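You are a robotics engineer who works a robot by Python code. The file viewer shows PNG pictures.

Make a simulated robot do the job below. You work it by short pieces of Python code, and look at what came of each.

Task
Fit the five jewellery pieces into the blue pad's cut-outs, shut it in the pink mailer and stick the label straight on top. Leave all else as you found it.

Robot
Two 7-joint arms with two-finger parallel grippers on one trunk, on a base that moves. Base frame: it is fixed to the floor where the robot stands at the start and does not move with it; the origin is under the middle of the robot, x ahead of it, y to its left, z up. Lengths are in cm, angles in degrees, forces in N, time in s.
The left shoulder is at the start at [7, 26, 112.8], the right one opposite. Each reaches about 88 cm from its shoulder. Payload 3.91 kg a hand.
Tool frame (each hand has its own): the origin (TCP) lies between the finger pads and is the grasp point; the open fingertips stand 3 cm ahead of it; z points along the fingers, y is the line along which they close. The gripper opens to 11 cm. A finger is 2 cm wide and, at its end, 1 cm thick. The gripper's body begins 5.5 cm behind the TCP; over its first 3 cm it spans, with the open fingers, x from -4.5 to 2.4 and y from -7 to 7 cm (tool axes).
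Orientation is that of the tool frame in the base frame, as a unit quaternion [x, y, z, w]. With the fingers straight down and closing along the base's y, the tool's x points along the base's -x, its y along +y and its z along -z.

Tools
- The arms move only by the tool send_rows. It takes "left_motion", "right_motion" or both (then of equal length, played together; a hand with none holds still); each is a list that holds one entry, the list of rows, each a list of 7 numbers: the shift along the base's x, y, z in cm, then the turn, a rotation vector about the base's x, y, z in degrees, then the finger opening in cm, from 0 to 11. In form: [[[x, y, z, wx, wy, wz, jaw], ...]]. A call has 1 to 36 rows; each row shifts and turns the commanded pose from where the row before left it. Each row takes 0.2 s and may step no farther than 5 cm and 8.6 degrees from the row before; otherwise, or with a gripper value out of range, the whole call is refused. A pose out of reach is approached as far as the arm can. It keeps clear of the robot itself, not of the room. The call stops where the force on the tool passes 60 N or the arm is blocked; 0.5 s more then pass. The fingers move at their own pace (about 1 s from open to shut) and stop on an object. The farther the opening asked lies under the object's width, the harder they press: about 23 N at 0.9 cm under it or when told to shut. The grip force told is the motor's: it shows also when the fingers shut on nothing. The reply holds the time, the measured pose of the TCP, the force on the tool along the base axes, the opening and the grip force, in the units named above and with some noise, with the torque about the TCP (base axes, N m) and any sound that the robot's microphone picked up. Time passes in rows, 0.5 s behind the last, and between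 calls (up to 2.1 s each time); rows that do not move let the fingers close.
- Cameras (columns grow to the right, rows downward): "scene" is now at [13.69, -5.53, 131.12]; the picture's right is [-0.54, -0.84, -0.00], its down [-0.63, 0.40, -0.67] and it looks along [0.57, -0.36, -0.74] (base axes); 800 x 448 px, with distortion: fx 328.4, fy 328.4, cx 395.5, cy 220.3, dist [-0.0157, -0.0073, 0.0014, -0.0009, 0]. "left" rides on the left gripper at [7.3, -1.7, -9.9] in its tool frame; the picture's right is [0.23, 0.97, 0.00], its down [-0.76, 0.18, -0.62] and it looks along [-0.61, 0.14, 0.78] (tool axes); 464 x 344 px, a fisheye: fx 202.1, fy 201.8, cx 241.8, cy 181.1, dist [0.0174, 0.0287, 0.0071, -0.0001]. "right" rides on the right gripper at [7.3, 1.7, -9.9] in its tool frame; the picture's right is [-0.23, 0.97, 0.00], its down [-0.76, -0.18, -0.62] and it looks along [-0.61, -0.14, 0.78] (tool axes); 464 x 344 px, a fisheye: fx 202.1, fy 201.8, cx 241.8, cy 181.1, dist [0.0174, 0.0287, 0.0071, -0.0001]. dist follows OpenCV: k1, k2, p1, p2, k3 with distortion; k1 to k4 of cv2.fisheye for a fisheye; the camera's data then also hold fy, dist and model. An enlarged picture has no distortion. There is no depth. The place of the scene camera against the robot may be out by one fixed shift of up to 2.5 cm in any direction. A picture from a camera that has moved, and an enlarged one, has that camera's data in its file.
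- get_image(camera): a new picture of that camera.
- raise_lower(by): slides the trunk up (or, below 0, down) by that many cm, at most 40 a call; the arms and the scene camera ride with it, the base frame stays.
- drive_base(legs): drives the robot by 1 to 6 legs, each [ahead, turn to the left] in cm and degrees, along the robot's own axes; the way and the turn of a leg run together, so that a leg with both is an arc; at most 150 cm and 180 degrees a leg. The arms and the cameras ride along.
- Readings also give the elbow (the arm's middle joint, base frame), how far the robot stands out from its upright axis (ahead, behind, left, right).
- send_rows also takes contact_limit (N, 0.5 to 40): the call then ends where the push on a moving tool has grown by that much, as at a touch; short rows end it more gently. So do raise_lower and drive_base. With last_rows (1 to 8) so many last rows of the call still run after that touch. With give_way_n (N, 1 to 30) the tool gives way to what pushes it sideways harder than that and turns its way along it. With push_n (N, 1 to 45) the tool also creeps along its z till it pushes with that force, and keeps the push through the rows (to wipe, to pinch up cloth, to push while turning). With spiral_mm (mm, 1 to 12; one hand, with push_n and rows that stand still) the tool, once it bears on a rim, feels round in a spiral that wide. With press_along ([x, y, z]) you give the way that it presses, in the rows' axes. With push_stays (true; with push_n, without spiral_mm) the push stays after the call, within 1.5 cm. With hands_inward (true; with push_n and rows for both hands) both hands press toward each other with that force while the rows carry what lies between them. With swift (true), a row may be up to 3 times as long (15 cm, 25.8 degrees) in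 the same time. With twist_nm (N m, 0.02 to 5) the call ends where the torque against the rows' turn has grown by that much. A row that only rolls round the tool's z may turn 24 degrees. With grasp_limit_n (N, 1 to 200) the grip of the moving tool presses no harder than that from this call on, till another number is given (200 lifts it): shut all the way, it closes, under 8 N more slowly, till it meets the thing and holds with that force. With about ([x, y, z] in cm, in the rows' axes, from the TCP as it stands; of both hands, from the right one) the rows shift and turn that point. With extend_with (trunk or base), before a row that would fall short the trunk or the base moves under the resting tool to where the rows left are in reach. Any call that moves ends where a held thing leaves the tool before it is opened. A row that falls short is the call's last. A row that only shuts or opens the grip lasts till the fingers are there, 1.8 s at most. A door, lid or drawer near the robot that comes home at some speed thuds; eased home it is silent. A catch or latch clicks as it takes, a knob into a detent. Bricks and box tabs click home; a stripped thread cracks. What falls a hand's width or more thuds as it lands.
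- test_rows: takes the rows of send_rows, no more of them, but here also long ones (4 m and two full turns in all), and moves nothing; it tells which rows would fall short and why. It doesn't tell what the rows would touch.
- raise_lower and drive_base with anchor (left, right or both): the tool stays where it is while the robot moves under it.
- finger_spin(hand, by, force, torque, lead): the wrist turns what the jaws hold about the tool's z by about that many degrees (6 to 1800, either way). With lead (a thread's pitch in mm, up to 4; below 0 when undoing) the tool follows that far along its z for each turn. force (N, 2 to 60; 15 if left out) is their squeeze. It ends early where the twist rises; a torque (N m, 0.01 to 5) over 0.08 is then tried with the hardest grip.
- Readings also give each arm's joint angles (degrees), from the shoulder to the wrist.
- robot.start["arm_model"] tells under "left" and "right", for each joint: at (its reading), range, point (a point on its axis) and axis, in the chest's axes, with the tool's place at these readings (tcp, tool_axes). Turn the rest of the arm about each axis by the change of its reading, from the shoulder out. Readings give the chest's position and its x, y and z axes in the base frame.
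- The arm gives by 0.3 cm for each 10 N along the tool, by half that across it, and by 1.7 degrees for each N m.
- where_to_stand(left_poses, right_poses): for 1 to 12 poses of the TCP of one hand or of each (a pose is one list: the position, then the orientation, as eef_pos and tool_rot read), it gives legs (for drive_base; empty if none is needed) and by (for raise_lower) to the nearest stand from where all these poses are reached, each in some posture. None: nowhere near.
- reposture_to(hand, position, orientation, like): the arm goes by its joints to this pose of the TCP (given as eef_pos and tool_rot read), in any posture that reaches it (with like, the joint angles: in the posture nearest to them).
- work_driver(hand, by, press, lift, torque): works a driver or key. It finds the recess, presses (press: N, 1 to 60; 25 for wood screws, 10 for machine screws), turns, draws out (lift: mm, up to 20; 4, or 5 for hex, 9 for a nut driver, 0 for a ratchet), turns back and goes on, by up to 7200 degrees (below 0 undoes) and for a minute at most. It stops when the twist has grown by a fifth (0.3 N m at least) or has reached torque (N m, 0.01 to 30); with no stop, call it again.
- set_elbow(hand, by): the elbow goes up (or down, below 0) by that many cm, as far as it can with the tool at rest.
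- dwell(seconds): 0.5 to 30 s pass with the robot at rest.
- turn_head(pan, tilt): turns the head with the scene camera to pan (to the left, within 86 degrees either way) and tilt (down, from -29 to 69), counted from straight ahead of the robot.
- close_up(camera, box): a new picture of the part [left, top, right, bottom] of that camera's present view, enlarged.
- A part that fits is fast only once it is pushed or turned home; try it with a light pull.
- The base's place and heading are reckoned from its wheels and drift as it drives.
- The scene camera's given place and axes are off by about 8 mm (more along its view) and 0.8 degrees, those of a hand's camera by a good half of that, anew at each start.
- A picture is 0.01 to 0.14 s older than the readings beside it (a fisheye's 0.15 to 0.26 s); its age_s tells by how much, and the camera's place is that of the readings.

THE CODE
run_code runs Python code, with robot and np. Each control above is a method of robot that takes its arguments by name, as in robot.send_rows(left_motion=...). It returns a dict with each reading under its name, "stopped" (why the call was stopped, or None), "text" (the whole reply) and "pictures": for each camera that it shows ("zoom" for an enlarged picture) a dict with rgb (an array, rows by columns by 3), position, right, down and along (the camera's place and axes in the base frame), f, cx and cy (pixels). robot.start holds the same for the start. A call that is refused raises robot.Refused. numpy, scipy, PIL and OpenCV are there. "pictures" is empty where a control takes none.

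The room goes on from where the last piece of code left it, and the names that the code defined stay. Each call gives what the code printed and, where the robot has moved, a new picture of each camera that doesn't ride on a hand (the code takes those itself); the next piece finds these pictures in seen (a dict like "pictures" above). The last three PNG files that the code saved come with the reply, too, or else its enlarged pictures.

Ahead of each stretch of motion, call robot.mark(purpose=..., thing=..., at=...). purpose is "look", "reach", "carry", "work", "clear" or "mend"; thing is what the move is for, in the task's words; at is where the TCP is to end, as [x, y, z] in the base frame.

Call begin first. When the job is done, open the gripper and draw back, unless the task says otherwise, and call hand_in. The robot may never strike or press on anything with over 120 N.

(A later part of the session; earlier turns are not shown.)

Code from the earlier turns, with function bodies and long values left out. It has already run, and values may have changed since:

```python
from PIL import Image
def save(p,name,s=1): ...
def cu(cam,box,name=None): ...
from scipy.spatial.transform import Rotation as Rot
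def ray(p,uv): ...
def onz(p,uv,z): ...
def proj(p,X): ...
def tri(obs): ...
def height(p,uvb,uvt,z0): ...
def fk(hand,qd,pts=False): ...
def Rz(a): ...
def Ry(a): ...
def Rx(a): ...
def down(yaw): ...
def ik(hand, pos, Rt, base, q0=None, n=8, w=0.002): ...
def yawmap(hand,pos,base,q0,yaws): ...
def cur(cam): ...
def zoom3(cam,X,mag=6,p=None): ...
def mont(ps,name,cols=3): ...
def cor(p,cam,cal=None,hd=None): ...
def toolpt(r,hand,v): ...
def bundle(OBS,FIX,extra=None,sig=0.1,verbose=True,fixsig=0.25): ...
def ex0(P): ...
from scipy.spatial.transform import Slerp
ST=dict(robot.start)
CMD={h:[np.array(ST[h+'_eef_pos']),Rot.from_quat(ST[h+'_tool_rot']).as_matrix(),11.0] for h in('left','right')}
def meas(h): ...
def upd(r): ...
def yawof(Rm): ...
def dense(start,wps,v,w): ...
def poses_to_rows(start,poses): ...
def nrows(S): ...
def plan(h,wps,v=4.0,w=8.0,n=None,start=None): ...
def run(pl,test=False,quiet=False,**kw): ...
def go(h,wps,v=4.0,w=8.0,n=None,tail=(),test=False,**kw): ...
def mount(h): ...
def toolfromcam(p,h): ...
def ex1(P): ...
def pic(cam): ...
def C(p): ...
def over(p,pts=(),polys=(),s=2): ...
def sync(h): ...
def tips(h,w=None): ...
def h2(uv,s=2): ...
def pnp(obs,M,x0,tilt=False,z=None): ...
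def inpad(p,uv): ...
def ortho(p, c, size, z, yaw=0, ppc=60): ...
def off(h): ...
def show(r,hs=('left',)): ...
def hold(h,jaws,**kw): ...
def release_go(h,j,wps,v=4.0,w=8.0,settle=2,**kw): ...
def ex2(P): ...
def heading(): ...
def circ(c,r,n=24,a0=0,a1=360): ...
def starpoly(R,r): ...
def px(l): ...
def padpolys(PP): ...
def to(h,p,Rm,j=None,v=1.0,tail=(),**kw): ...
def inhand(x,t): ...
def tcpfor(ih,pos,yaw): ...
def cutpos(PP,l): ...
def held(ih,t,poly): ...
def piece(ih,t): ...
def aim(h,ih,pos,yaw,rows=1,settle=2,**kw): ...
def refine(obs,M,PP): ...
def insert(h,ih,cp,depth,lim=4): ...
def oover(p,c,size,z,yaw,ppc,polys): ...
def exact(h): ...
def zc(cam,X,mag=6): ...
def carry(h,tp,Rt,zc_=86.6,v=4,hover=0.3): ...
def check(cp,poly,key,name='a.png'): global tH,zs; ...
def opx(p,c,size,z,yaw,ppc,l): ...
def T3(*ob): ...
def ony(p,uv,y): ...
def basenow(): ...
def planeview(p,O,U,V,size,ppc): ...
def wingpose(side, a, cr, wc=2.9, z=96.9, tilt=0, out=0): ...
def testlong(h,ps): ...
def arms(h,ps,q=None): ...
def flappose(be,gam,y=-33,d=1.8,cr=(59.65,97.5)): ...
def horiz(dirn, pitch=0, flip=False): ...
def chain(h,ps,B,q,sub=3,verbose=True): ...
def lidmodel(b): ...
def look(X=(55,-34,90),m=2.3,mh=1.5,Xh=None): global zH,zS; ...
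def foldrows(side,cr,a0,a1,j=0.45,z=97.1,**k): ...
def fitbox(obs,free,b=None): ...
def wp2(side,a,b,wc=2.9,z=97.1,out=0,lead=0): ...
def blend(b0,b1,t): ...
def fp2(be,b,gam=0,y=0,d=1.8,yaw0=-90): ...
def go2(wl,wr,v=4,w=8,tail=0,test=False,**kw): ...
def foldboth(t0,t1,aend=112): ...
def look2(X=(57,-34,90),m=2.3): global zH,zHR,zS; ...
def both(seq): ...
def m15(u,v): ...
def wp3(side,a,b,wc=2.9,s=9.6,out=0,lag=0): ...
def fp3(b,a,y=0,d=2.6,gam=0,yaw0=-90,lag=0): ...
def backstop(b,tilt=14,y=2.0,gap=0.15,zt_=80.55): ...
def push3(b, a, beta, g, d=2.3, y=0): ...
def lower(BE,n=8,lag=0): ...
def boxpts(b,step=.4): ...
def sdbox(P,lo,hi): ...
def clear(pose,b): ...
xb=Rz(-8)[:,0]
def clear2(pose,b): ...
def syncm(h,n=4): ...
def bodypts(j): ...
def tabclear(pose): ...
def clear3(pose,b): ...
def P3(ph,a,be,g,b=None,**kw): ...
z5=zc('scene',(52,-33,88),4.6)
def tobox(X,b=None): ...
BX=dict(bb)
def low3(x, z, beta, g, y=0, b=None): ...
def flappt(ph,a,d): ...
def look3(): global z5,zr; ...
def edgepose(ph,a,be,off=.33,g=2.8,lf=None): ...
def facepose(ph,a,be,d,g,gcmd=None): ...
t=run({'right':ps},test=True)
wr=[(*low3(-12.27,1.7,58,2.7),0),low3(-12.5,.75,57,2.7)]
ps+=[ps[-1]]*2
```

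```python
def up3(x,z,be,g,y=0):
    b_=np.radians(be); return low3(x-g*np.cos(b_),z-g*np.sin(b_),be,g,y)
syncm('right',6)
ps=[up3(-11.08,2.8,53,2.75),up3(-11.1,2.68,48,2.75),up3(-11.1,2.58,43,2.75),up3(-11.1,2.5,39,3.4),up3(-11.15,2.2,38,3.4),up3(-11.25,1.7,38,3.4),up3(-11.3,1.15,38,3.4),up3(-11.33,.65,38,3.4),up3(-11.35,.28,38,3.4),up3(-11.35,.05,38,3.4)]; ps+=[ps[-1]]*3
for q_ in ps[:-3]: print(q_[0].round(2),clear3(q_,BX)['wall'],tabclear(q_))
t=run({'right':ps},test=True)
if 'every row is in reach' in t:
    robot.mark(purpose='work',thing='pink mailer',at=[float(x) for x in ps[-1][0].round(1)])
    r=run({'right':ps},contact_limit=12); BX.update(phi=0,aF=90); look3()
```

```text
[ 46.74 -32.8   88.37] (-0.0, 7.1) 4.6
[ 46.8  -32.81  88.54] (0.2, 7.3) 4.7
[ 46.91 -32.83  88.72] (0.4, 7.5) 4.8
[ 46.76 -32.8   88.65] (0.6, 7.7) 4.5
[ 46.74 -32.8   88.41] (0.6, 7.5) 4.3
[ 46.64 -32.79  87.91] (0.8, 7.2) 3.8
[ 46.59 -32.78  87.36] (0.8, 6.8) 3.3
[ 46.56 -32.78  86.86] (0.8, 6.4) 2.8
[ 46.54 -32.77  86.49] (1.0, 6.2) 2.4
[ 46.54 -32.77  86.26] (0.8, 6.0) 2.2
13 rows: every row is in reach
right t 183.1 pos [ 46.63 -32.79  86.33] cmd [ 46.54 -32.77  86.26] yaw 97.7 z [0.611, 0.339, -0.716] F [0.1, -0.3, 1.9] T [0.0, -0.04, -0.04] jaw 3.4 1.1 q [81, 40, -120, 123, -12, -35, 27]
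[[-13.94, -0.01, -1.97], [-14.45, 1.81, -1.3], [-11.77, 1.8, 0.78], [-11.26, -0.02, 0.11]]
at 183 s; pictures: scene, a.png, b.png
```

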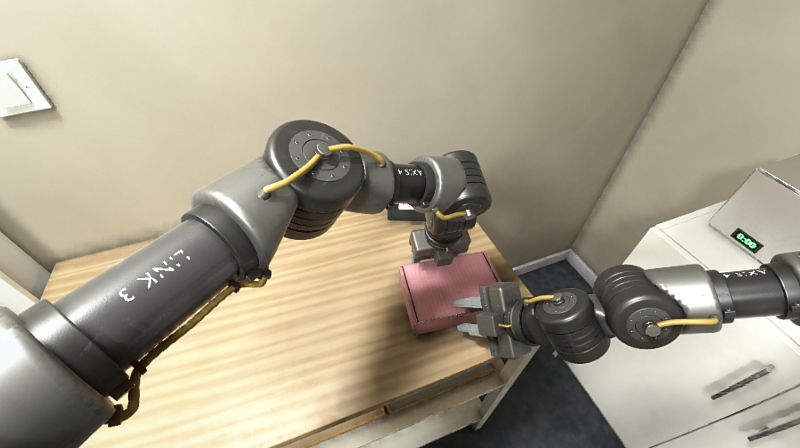

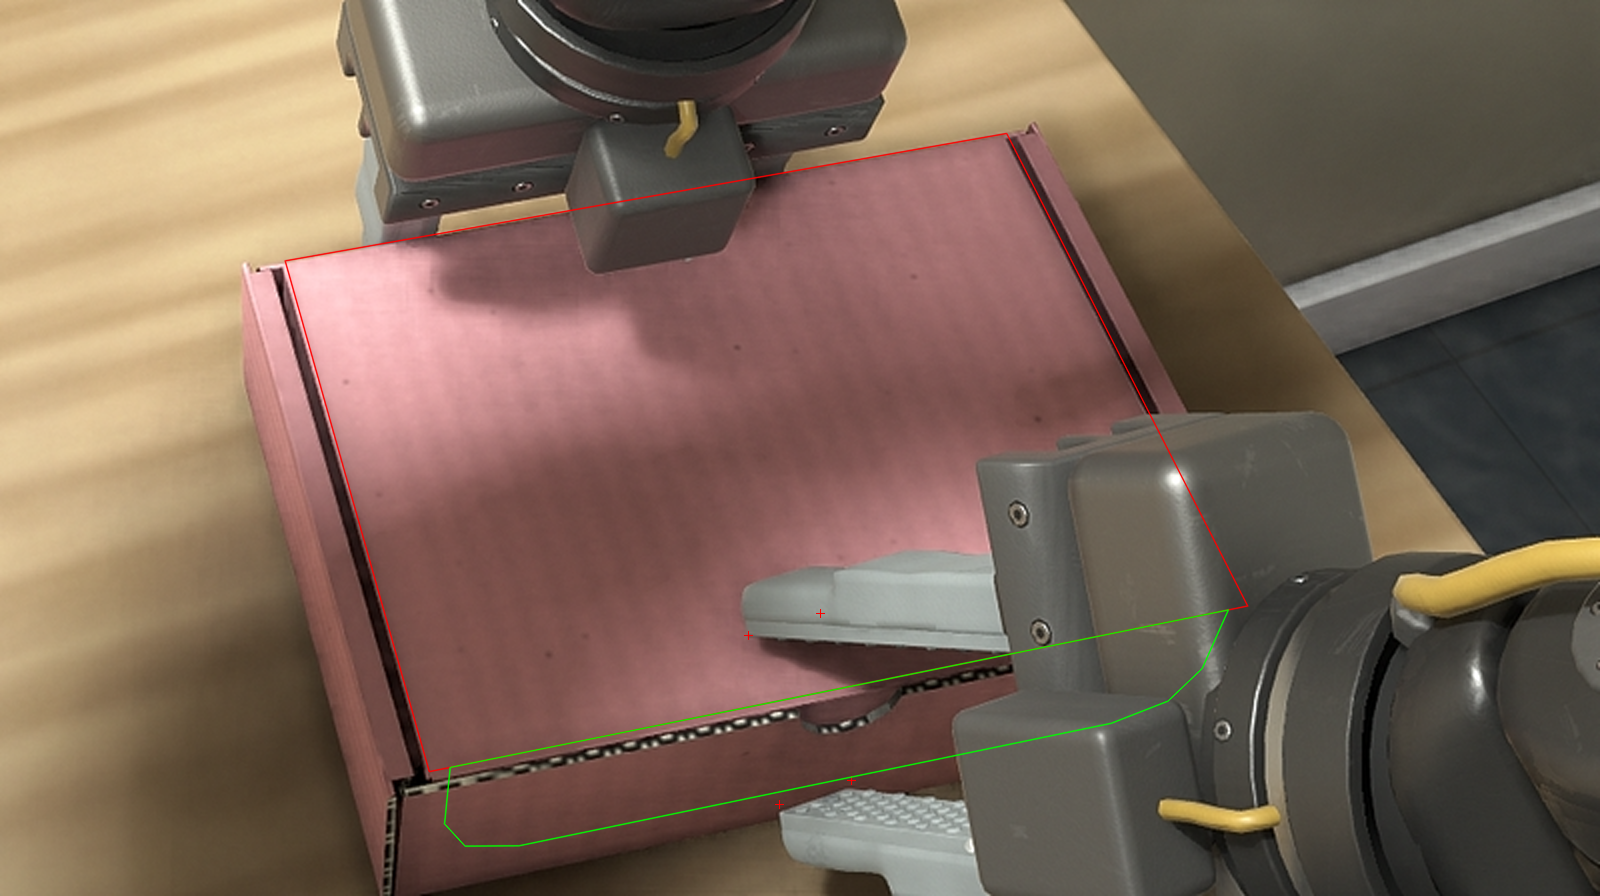

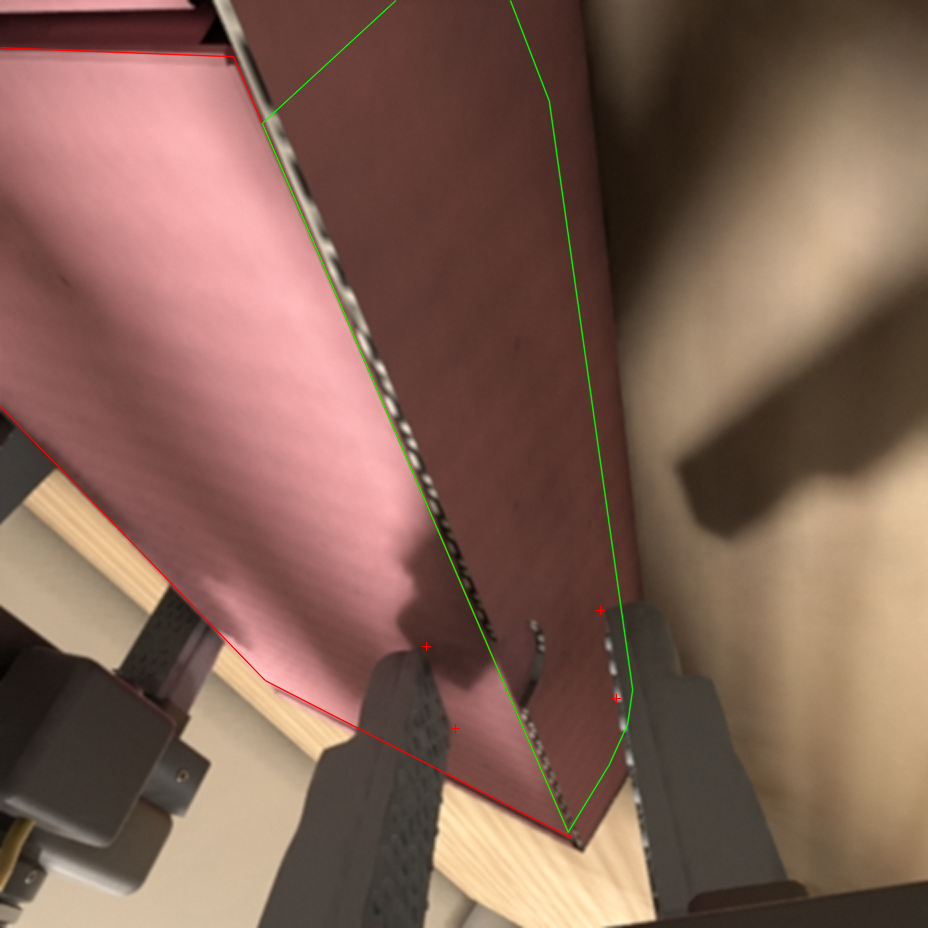

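```python
syncm('right',6); p0,R0=CMD['right'][0].copy(),CMD['right'][1]
ps=[(p0-[0,0,dz],R0,3.4) for dz in(.12,.24,.34,.42,.42,.42,.42)]
r=run({'right':ps},contact_limit=6); print(tobox(tips('right')).round(2).tolist())
syncm('right',4); p0=CMD['right'][0].copy()
robot.mark(purpose='clear',thing='pink mailer',at=[float(x) for x in (p0+[0,0,1.4]).round(1)])
r=run({'right':[(p0+[0,0,dz],R0,3.4) for dz in(.3,.9,1.4,1.4,1.4)]}); look3()
```

```text
right t 184.7 pos [ 46.61 -32.86  85.89] cmd [ 46.63 -32.79  85.91] yaw 97.7 z [0.613, 0.339, -0.714] F [-0.1, 0.3, 3.2] T [0.01, -0.09, 0.02] jaw 3.4 0.9 q [80, 40, -120, 123, -12, -34, 26]
[[-13.94, -0.07, -2.41], [-14.45, 1.75, -1.74], [-11.77, 1.73, 0.35], [-11.26, -0.08, -0.32]]
right t 185.8 pos [ 46.63 -32.75  87.16] cmd [ 46.61 -32.86  87.29] yaw 97.6 z [0.609, 0.338, -0.717] F [-0.2, 0.3, 0.0] T [0.01, 0.0, -0.02] jaw 3.38 0.1 q [82, 40, -119, 124, -14, -35, 29]
[[-13.96, 0.03, -1.14], [-14.46, 1.85, -0.47], [-11.79, 1.83, 1.59], [-11.28, 0.02, 0.92]]
at 186 s; pictures: scene, a.png, b.png
```

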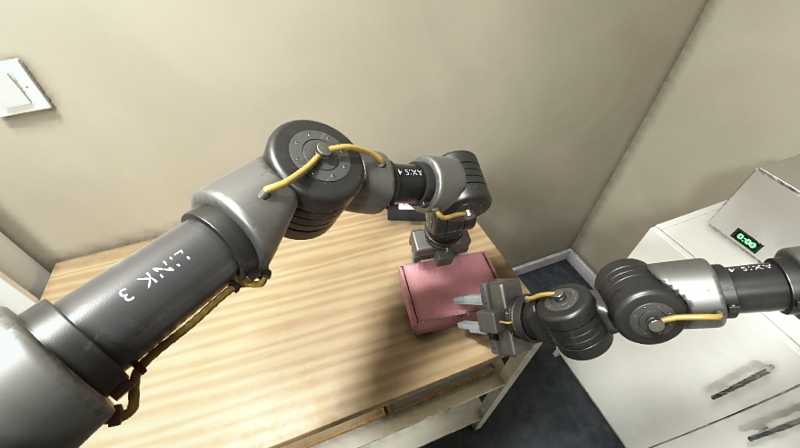

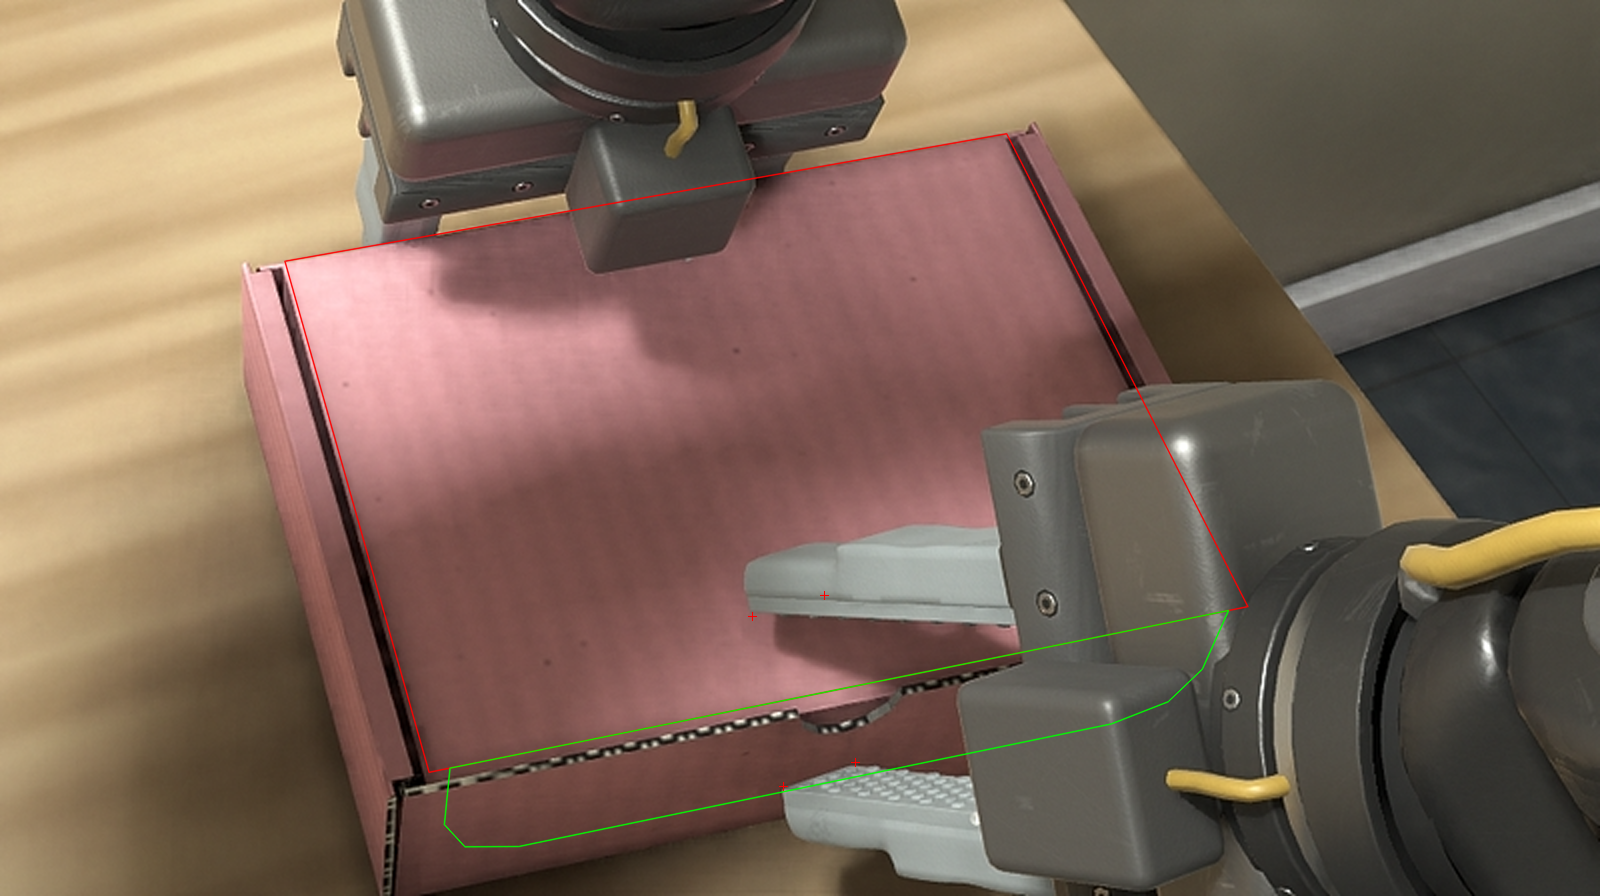

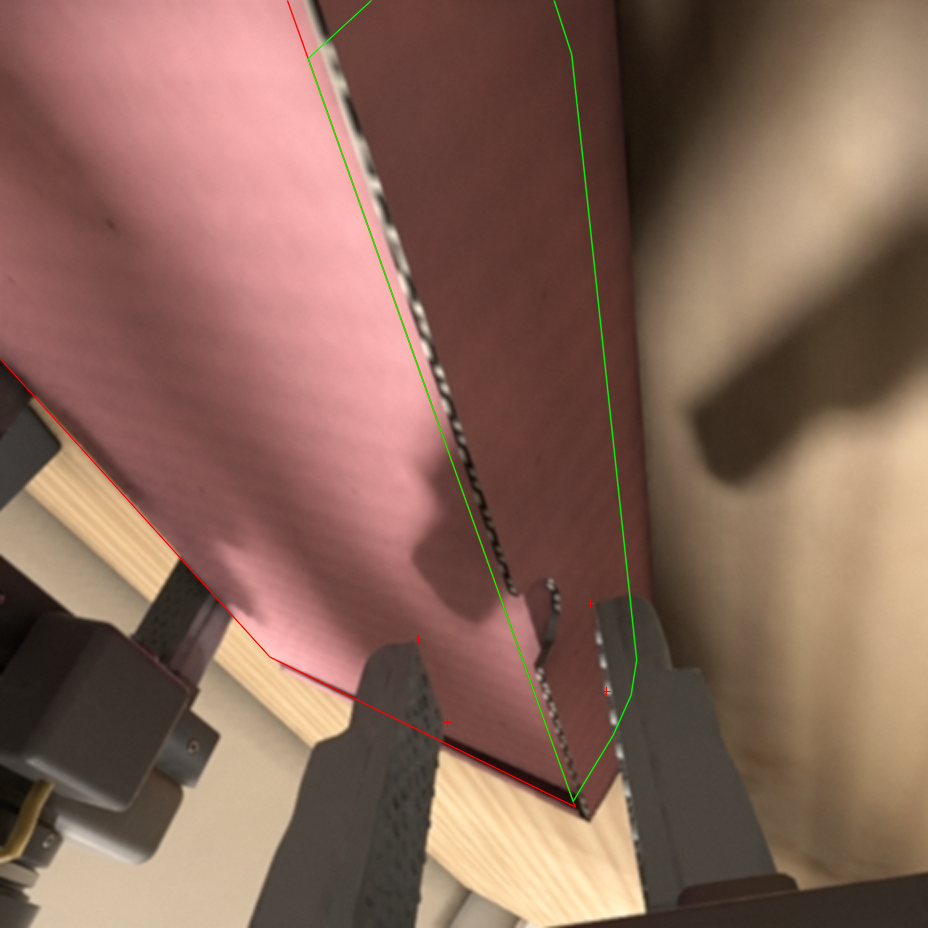

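```python
t,Rt=exact('left')
for uv in [(386,222),(393,182),(868,132),(878,100),(405,135),(398,175),(900,45)]:
    o=C(z5)['position']; d=ray(C(z5),h2(uv)); ol=Rt.T@(np.array(o)-t); dl=Rt.T@d
    print(uv,[(ol+dl*(xx-ol[0])/dl[0]).round(1).tolist() for xx in(-1.8,-2.4)])
LN=np.array([76.16,-29.77,87.25]); LR=np.array([73.83,-35.52,87.25]); LE=(LN+LR)/2
def labpose(E,yaw,pitch,psi=0,inn=1.8,dz=0):
    # fingertips inn cm beyond the label's near edge E
    Rh=Rz(yaw)@Ry(pitch-90); Rt=Rh@Rx(psi)@down(90); tip=np.array(E)+Rz(yaw)@[inn,0,dz]
    return tip-Rt[:,2]*3,Rt
B=np.array(basenow()); qr=np.array(ST['right_joint angles'])
for psi in(0,15):
  for pit in(10,14,18):
    print('psi',psi,'pitch',pit,clear3((*labpose(LE,-22,pit,psi),0),BX)['wall'],clear3((*labpose(LE,-22,pit,psi,-.6,.8),2),BX)['wall'],tabclear((*labpose(LE,-22,pit,psi),0)))
  Ep=np.array([BX['x'],BX['y'],86.2])+xb*-10.9
  chain('right',[(CMD['right'][0],CMD['right'][1]),labpose(LE,-10,30,psi,-15,7),labpose(LE,-22,18,psi,-2,2),labpose(LE,-22,16,psi),labpose(LE,-22,16,psi,-3,5),labpose(Ep,-8,16,psi,1.8,4),labpose(Ep,-8,16,psi,1.8,0.6)],B,qr)
```

```text
(386, 222) [[-1.8, -5.4, -4.3], [-2.4, -5.7, -5.8]]
(393, 182) [[-1.8, -5.4, -6.4], [-2.4, -5.7, -7.9]]
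(868, 132) [[-1.8, 5.8, -4.5], [-2.4, 5.3, -5.9]]
(878, 100) [[-1.8, 5.6, -6.2], [-2.4, 5.1, -7.6]]
(405, 135) [[-1.8, -5.4, -8.8], [-2.4, -5.7, -10.1]]
(398, 175) [[-1.8, -5.4, -6.8], [-2.4, -5.6, -8.2]]
(900, 45) [[-1.8, 5.5, -8.9], [-2.4, 4.9, -10.3]]
psi 0 pitch 10 (7.0, -0.6) (4.6, -1.5) 1.9
psi 0 pitch 14 (7.2, -0.7) (4.9, -0.7) 2.5
psi 0 pitch 18 (7.5, 0.0) (5.3, 0.0) 3.2
   [ 46.6 -32.9  87.3] 0.0 [  82   40 -119  125  -14  -35   29] [ 22. -63. 116.] [ 33. -45. 105.] [ 35. -39. 101.]
   [ 57.7 -29.6  95.8] 0.0 [  91    5 -112  117  -79  -68  101] [ 39. -47. 121.] [ 43. -26. 113.] [ 41. -27. 105.]
   [ 70.5 -30.8  90.2] 0.0 [  89  -10 -132   80  -45  -66   87] [ 42. -38. 119.] [ 53. -24. 104.] [ 54. -24.  96.]
   [ 74.  -32.2  88.1] 0.0 [  87  -14 -142   68  -33  -60   83] [ 42. -36. 117.] [ 55. -25. 101.] [ 57. -25.  93.]
   [ 69.5 -30.4  93.1] 0.0 [  90   -7 -126   84  -52  -71   88] [ 41. -40. 120.] [ 52. -24. 106.] [ 53. -24.  98.]
   [ 49.2 -32.8  91. ] 0.0 [  82   13 -128  127  -57 -103   87] [ 35. -52. 114.] [ 35. -31. 103.] [ 31. -30.  96.]
   [ 49.2 -32.8  87.6] 0.0 [  80    9 -134  121  -60 -105   96] [ 36. -49. 113.] [ 35. -30.  99.] [ 31. -30.  93.]
psi 15 pitch 10 (6.9, -0.7) (4.6, -1.6) 1.7
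psi 15 pitch 14 (7.2, -0.8) (4.8, -0.9) 2.3
psi 15 pitch 18 (7.4, -0.2) (5.1, -0.2) 3.0
   [ 46.6 -32.9  87.3] 0.0 [  82   40 -119  125  -14  -35   29] [ 22. -63. 116.] [ 33. -45. 105.] [ 35. -39. 101.]
   [ 57.6 -30.4  95.7] 0.0 [  84   28 -113  120   -7  -58   23] [ 29. -59. 117.] [ 39. -39. 108.] [ 41. -32. 105.]
   [ 70.3 -31.6  90.1] 0.0 [  77   11 -123   87   20  -57   12] [ 36. -50. 112.] [ 48. -36.  98.] [ 52. -30.  96.]
   [ 73.8 -33.   88. ] 0.0 [  75    7 -124   74   21  -50   14] [ 36. -48. 110.] [ 50. -36.  95.] [ 56. -31.  93.]
   [ 69.3 -31.2  93. ] 0.0 [  80   12 -124   92   23  -61   10] [ 36. -51. 114.] [ 47. -35. 100.] [ 51. -29.  98.]
   [ 49.2 -33.6  91. ] 0.0 [  70   30 -141  125   77  -44  -47] [ 25. -59. 108.] [ 25. -40.  93.] [ 31. -36.  96.]
   [ 49.2 -33.6  87.6] 0.0 [  67   28 -142  119   76  -41  -43] [ 25. -58. 106.] [ 25. -40.  91.] [ 31. -36.  93.]
at 186 s; pictures: none, as the robot has not moved
```

```python
syncm('right'); syncm('left')
PSI=12; PIT=16
pl0=CMD['left'][0]
wl=[(pl0+xb*1.2+[0,0,1.0],Rz(-8)@Ry(-12)@down(-180),7,1),(pl0+xb*1.6+[0,5,7.5],Rz(-8)@Ry(-5)@down(-180),5,5),((61.5,-15,92),down(-188),3)]
pp,Rp=labpose(LE,-22,PIT+3,PSI,-2.6,1.7)
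wr=[(CMD['right'][0]+[.3,0,5],Slerp([0,1],Rot.from_matrix([CMD['right'][1],Rp]))(.15).as_matrix(),3.4,4),(*labpose(LE,-16,28,PSI,-12,6.2),3.2,6),(pp,Rp,3)]
L_=plan('left',wl,v=3,w=6); R_=[tuple(CMD['right'])]*3+plan('right',wr,v=2.6,w=6); R_+=[R_[-1]]*2
for i,q_ in enumerate(R_): print(q_[0].round(1),clear3(q_,BX)['wall'],L_[min(i,len(L_)-1)][0].round(1),clear3(L_[min(i,len(L_)-1)],BX)['wall'])
t=run({'left':L_,'right':R_},test=True)
if 'every row is in reach' in t:
    robot.mark(purpose='reach',thing='label',at=[float(x) for x in labpose(LE,-22,PIT,PSI)[0].round(1)])
    r=run({'left':L_,'right':R_})
    zS=zc('scene',(77,-33,87),6); Image.fromarray(over(zS,tips('right')+[LN,LR])).save('a.png')
    t_,Rt=exact('right'); zr=zc('right',t_+Rt@[1,0,6],2.4); Image.fromarray(over(zr,tips('right')+[LN,LR])).save('b.png')
```

```text
[ 46.6 -32.7  87.2] (0.7, 6.6) [ 63.3 -33.4  84. ] (0.8, 4.2)
[ 46.6 -32.7  87.2] (0.7, 6.6) [ 64.  -32.6  85.8] (1.7, 5.9)
[ 46.6 -32.7  87.2] (0.7, 6.6) [ 64.2 -30.8  88. ] (1.9, 8.3)
[ 46.7 -32.7  87.8] (0.8, 7.2) [ 64.1 -28.7  89.9] (2.5, 10.3)
[ 46.9 -32.7  89.7] (1.2, 8.5) [ 63.8 -26.1  91. ] (3.2, 11.4)
[ 48.3 -32.4  91.8] (2.9, 9.2) [ 63.3 -23.4  91.4] (3.6, 11.9)
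[ 50.5 -31.8  92.9] (4.9, 8.2) [ 62.7 -20.6  91.6] (4.1, 12.3)
[ 53.  -31.2  93.3] (6.4, 6.8) [ 62.1 -17.8  91.8] (5.9, 12.5)
[ 55.4 -30.6  93.8] (7.2, 6.1) [ 61.6 -15.7  92. ] (7.7, 12.8)
[ 58.  -30.1  94. ] (5.9, 6.0) [ 61.5 -15.   92. ] (8.4, 13.0)
[ 60.5 -29.9  93.9] (5.3, 6.5) [ 61.5 -15.   92. ] (8.4, 13.0)
[ 63.  -29.9  93.3] (5.2, 5.3) [ 61.5 -15.   92. ] (8.4, 13.0)
[ 65.3 -30.2  92.3] (5.1, 4.0) [ 61.5 -15.   92. ] (8.4, 13.0)
[ 67.6 -30.7  91.1] (4.8, 2.4) [ 61.5 -15.   92. ] (8.4, 13.0)
[ 69.2 -31.1  90.2] (4.4, 0.5) [ 61.5 -15.   92. ] (8.4, 13.0)
[ 69.8 -31.2  89.9] (4.3, 0.3) [ 61.5 -15.   92. ] (8.4, 13.0)
[ 69.8 -31.2  89.9] (4.3, 0.3) [ 61.5 -15.   92. ] (8.4, 13.0)
[ 69.8 -31.2  89.9] (4.3, 0.3) [ 61.5 -15.   92. ] (8.4, 13.0)
18 rows: every row is in reach
left t 189.6 pos [ 61.6  -15.    92.09] cmd [ 61.5 -15.   92. ] yaw 172.1 z [-0.002, 0.005, -1.0] F [0.0, -0.4, 0.0] T [0.03, 0.0, 0.0] jaw 3.0 0.1 q [100, 14, -114, 97, -68, 7, 10]
right t 189.6 pos [ 69.86 -31.43  89.99] cmd [ 69.78 -31.21  89.91] yaw 79.7 z [0.936, -0.15, -0.318] F [0.4, -0.1, -0.3] T [0.01, 0.0, 0.0] jaw 3.06 0.1 q [83, 7, -130, 88, 10, -62, 30]
at 190 s; pictures: scene, a.png, b.png
```

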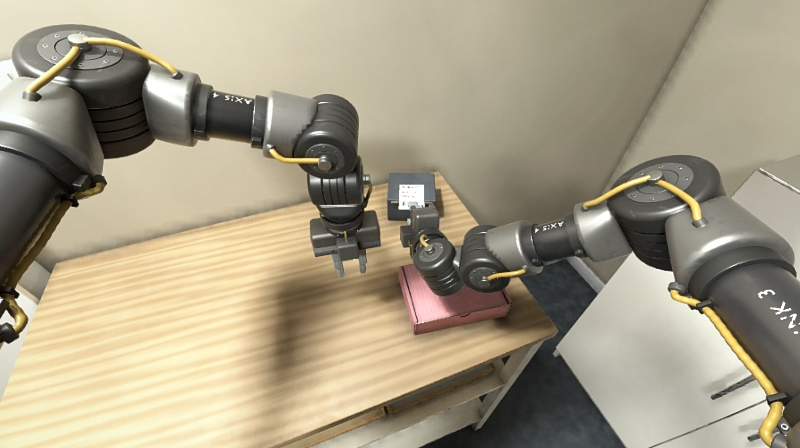

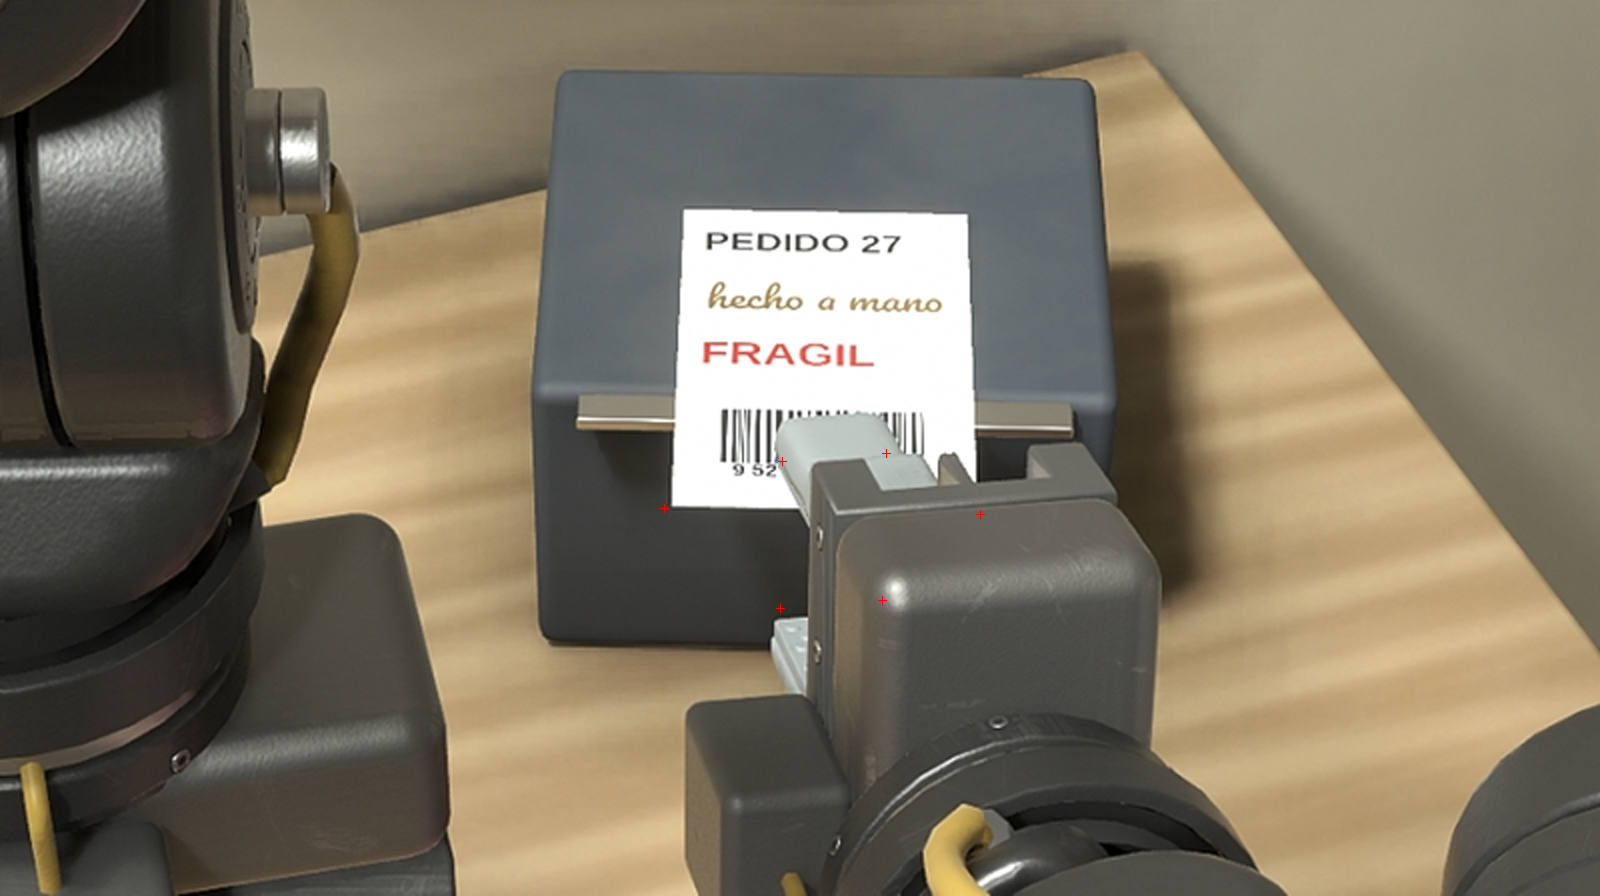

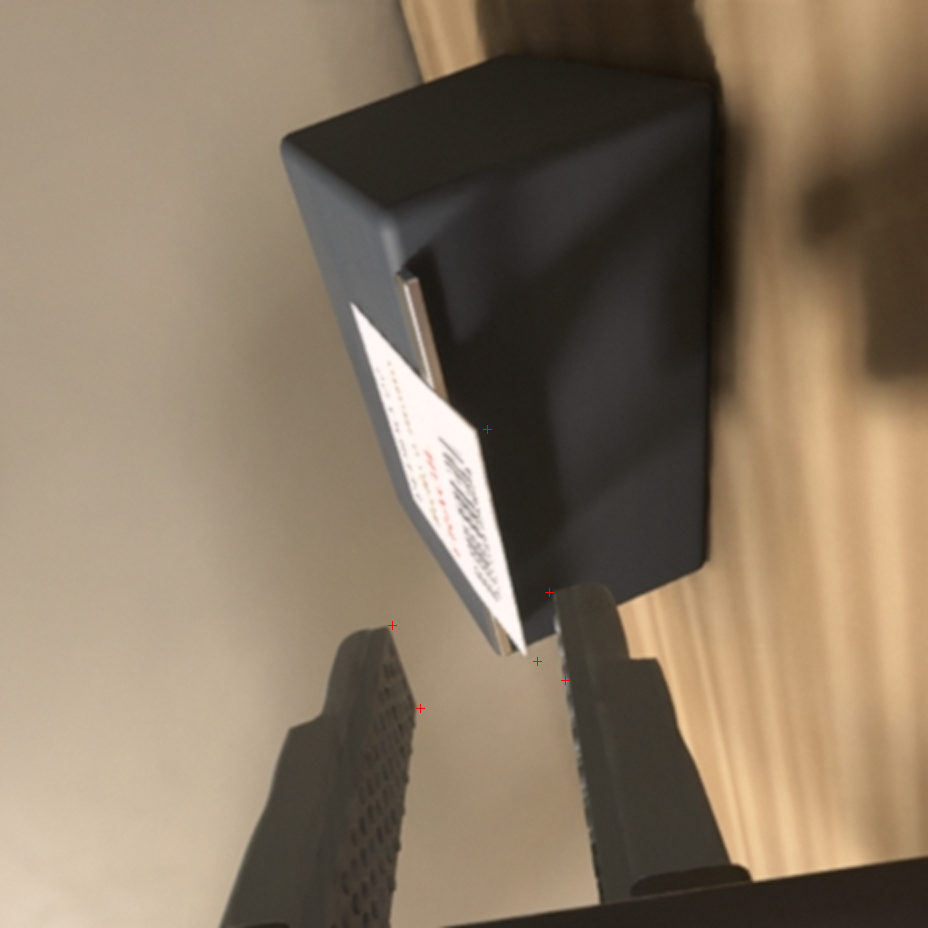

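```python
LP={}
for nm,a_,b_ in[('NL',(672,506),(526,655)),('FL',(684,209),(412,497)),('FR',(968,214),(351,302)),('barR',(1073,434),(418,279)),('barL',(577,428),(509,653)),('NR',(976,511),(476,430))]:
    X,e=T3((zS,h2(a_)),(zr,h2(b_))); LP[nm]=X; print(nm,X.round(2),e,((X-LE)@Rz(-22)).round(2))
for z_ in(87.35,87.5):
    Q=[onz(C(zS),h2(u),z_) for u in[(672,506),(684,209),(968,214)]]; print(np.round(Q,2),np.linalg.norm(Q[1]-Q[0]),np.linalg.norm(Q[2]-Q[1]),np.degrees(np.arctan2(*(Q[1]-Q[0])[1::-1])),np.degrees(np.arctan2(*(Q[1]-Q[2])[1::-1]))-90)
```

```text
NL [ 76.11 -29.97  87.4 ] [0.11 0.11] [0.03 2.9  0.15]
FL [ 84.38 -33.34  87.6 ] [0.12 0.12] [8.97 2.87 0.35]
FR [ 82.04 -38.85  87.61] [0.06 0.06] [ 8.86 -3.11  0.36]
barR [ 75.34 -38.25  87.24] [0.04 0.04] [ 2.42 -5.07 -0.01]
barL [ 79.08 -29.03  87.25] [0.12 0.12] [ 2.43  4.88 -0.  ]
NR [ 73.86 -35.51  87.4 ] [0.09 0.09] [ 0.02 -3.08  0.15]
[[ 76.05 -29.89  87.35]
 [ 84.57 -33.33  87.35]
 [ 82.3  -38.93  87.35]] 9.188766837787613 6.044068913065953 -21.96111916046031 -22.074018223816353
[[ 75.9  -29.84  87.5 ]
 [ 84.4  -33.26  87.5 ]
 [ 82.14 -38.85  87.5 ]] 9.162820002572937 6.0270019373898895 -21.961119160460306 -22.074018223816324
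at 190 s; pictures: none, as the robot has not moved
```

```python
syncm('right',6)
LE=np.array([74.98,-32.74,87.42]); PIT=15
pg,Rg=labpose(LE,-22,PIT,PSI,1.55,0.03)
wr=[(*labpose(LE,-22,PIT+2,PSI,-.3,.65),3,1),(pg,Rg,2.4)]
r=go('right',wr,v=.9,w=3,tail=[2.4,2.4],contact_limit=5)
def lookL(X=(77,-33,87),m=6,pts=()):
    global zS,zr
    zS=zc('scene',X,m); Image.fromarray(over(zS,tips('right')+list(pts))).save('a.png')
    t_,Rt=exact('right'); zr=zc('right',t_+Rt@[1,0,6],2.4); Image.fromarray(over(zr,tips('right')+list(pts))).save('b.png')
lookL(); print(((np.array(tips('right'))-LE)@Rz(-22)).round(2))
```

```text
right t 192.1 pos [ 73.59 -32.63  88.18] cmd [ 73.56 -32.84  88.21] yaw 79.4 z [0.953, -0.164, -0.255] F [0.4, 0.2, 0.2] T [0.03, -0.02, -0.01] jaw 2.47 0.0 q [78, 5, -129, 75, 18, -56, 21]
[[ 1.38 -0.78 -1.25]
 [ 0.99  1.18 -1.14]
 [ 1.63  1.18  1.24]
 [ 2.03 -0.78  1.13]]
at 192 s; pictures: scene, a.png, b.png
```

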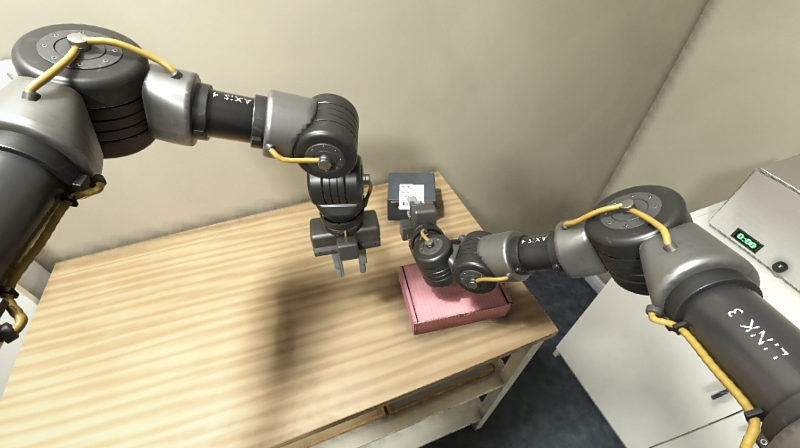

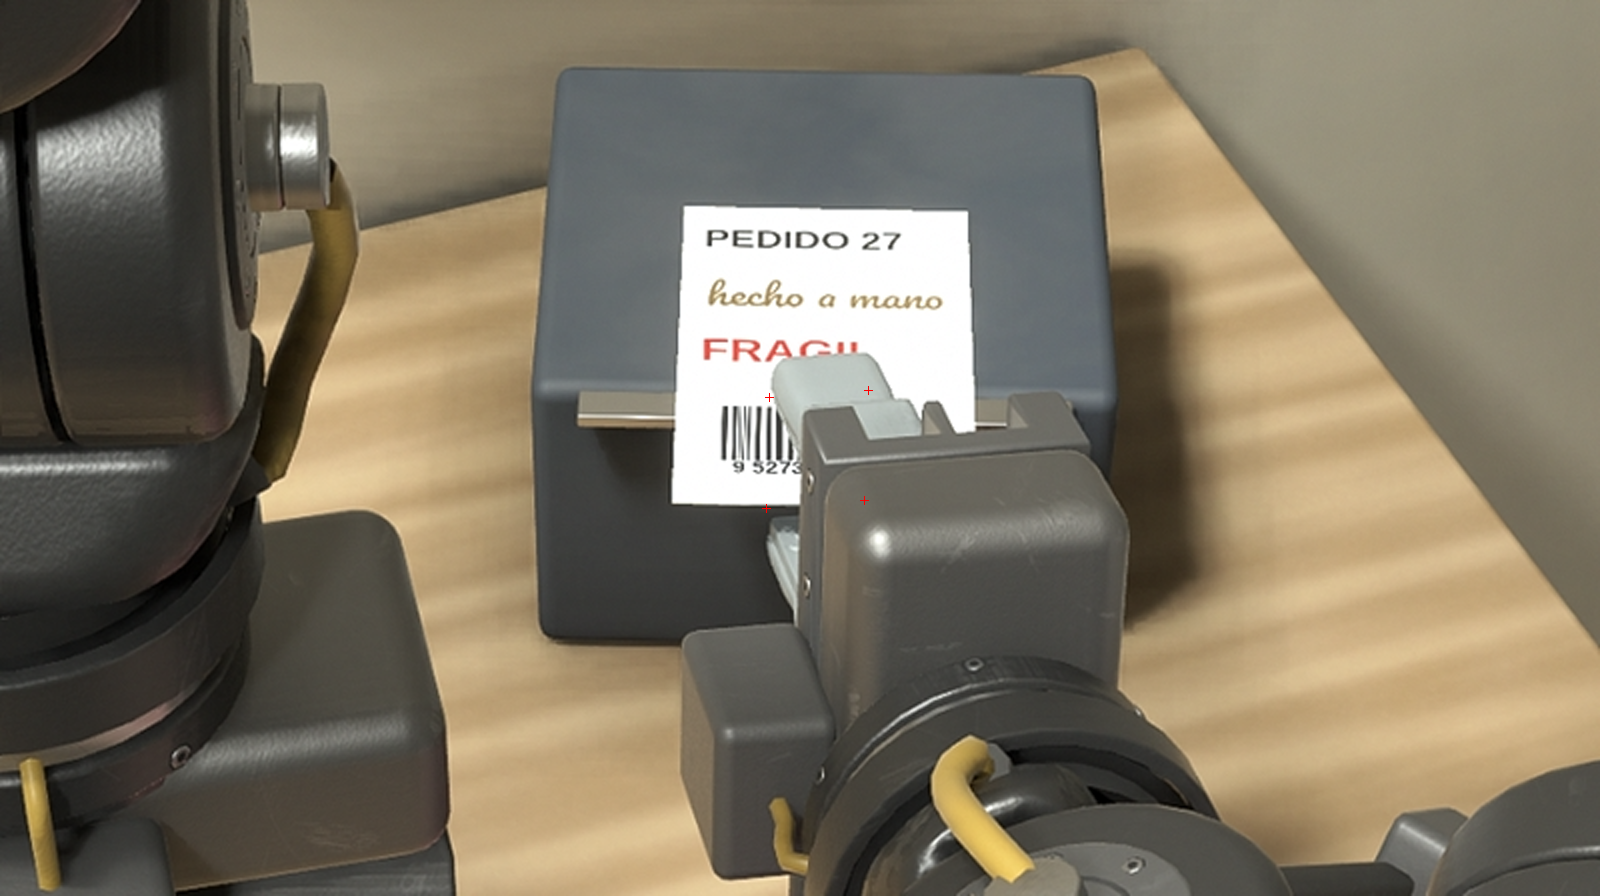

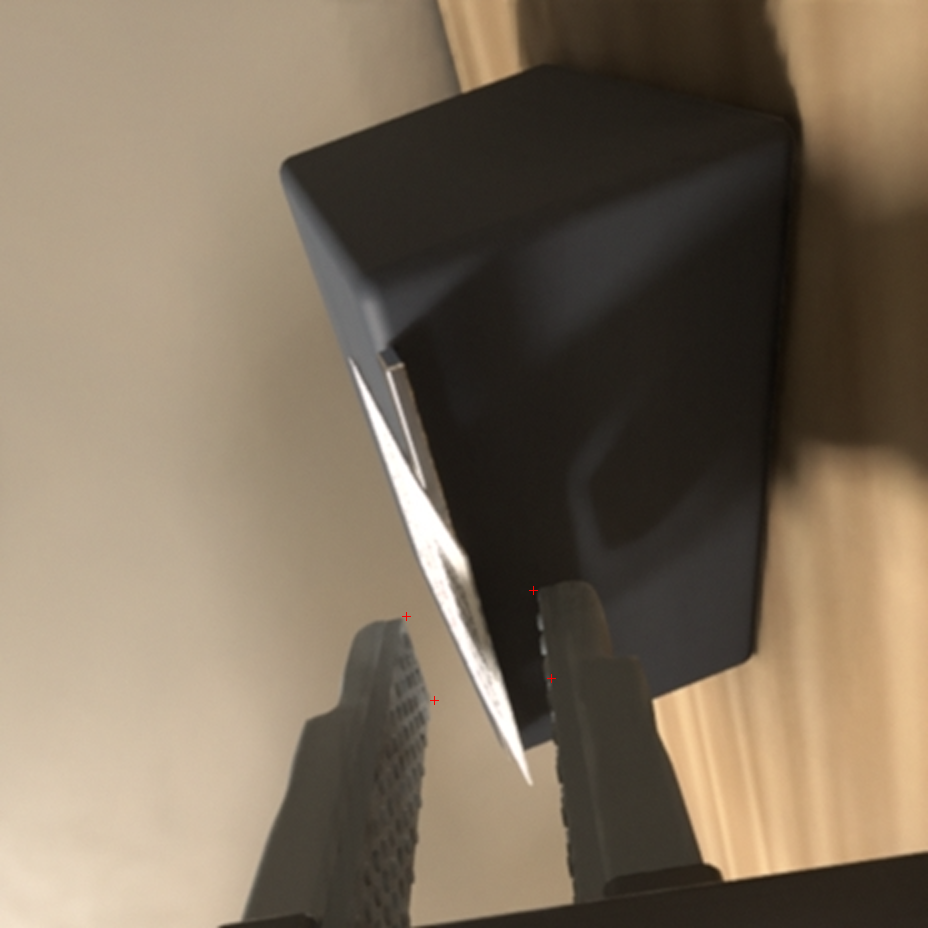

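```python
p0,R0=CMD['right'][0].copy(),CMD['right'][1]
robot.mark(purpose='work',thing='label',at=[float(x) for x in (p0+[0,0,1.2]).round(1)])
ps=[(p0,R0,0)]*3+[(p0+[0,0,dz],R0,0) for dz in(.2,.55,.95,1.2,1.2,1.2)]
r=run({'right':ps},grasp_limit_n=12,contact_limit=10); lookL()
```

```text
right t 193.9 pos [ 73.7  -32.77  88.55] cmd [ 73.7  -32.77  88.55] yaw 79.4 z [0.954, -0.165, -0.25] F [-0.6, -0.6, 3.6] T [0.02, -0.13, 0.17] jaw 0.02 18.5 q [78, 5, -129, 75, 18, -56, 21]
  >> ["stopped in row 1 (right hand): the force on the tool changed by as much as was asked; the commanded pose now lies on the row's line, as far along as the tool got"]
at 194 s; pictures: scene, a.png, b.png
```

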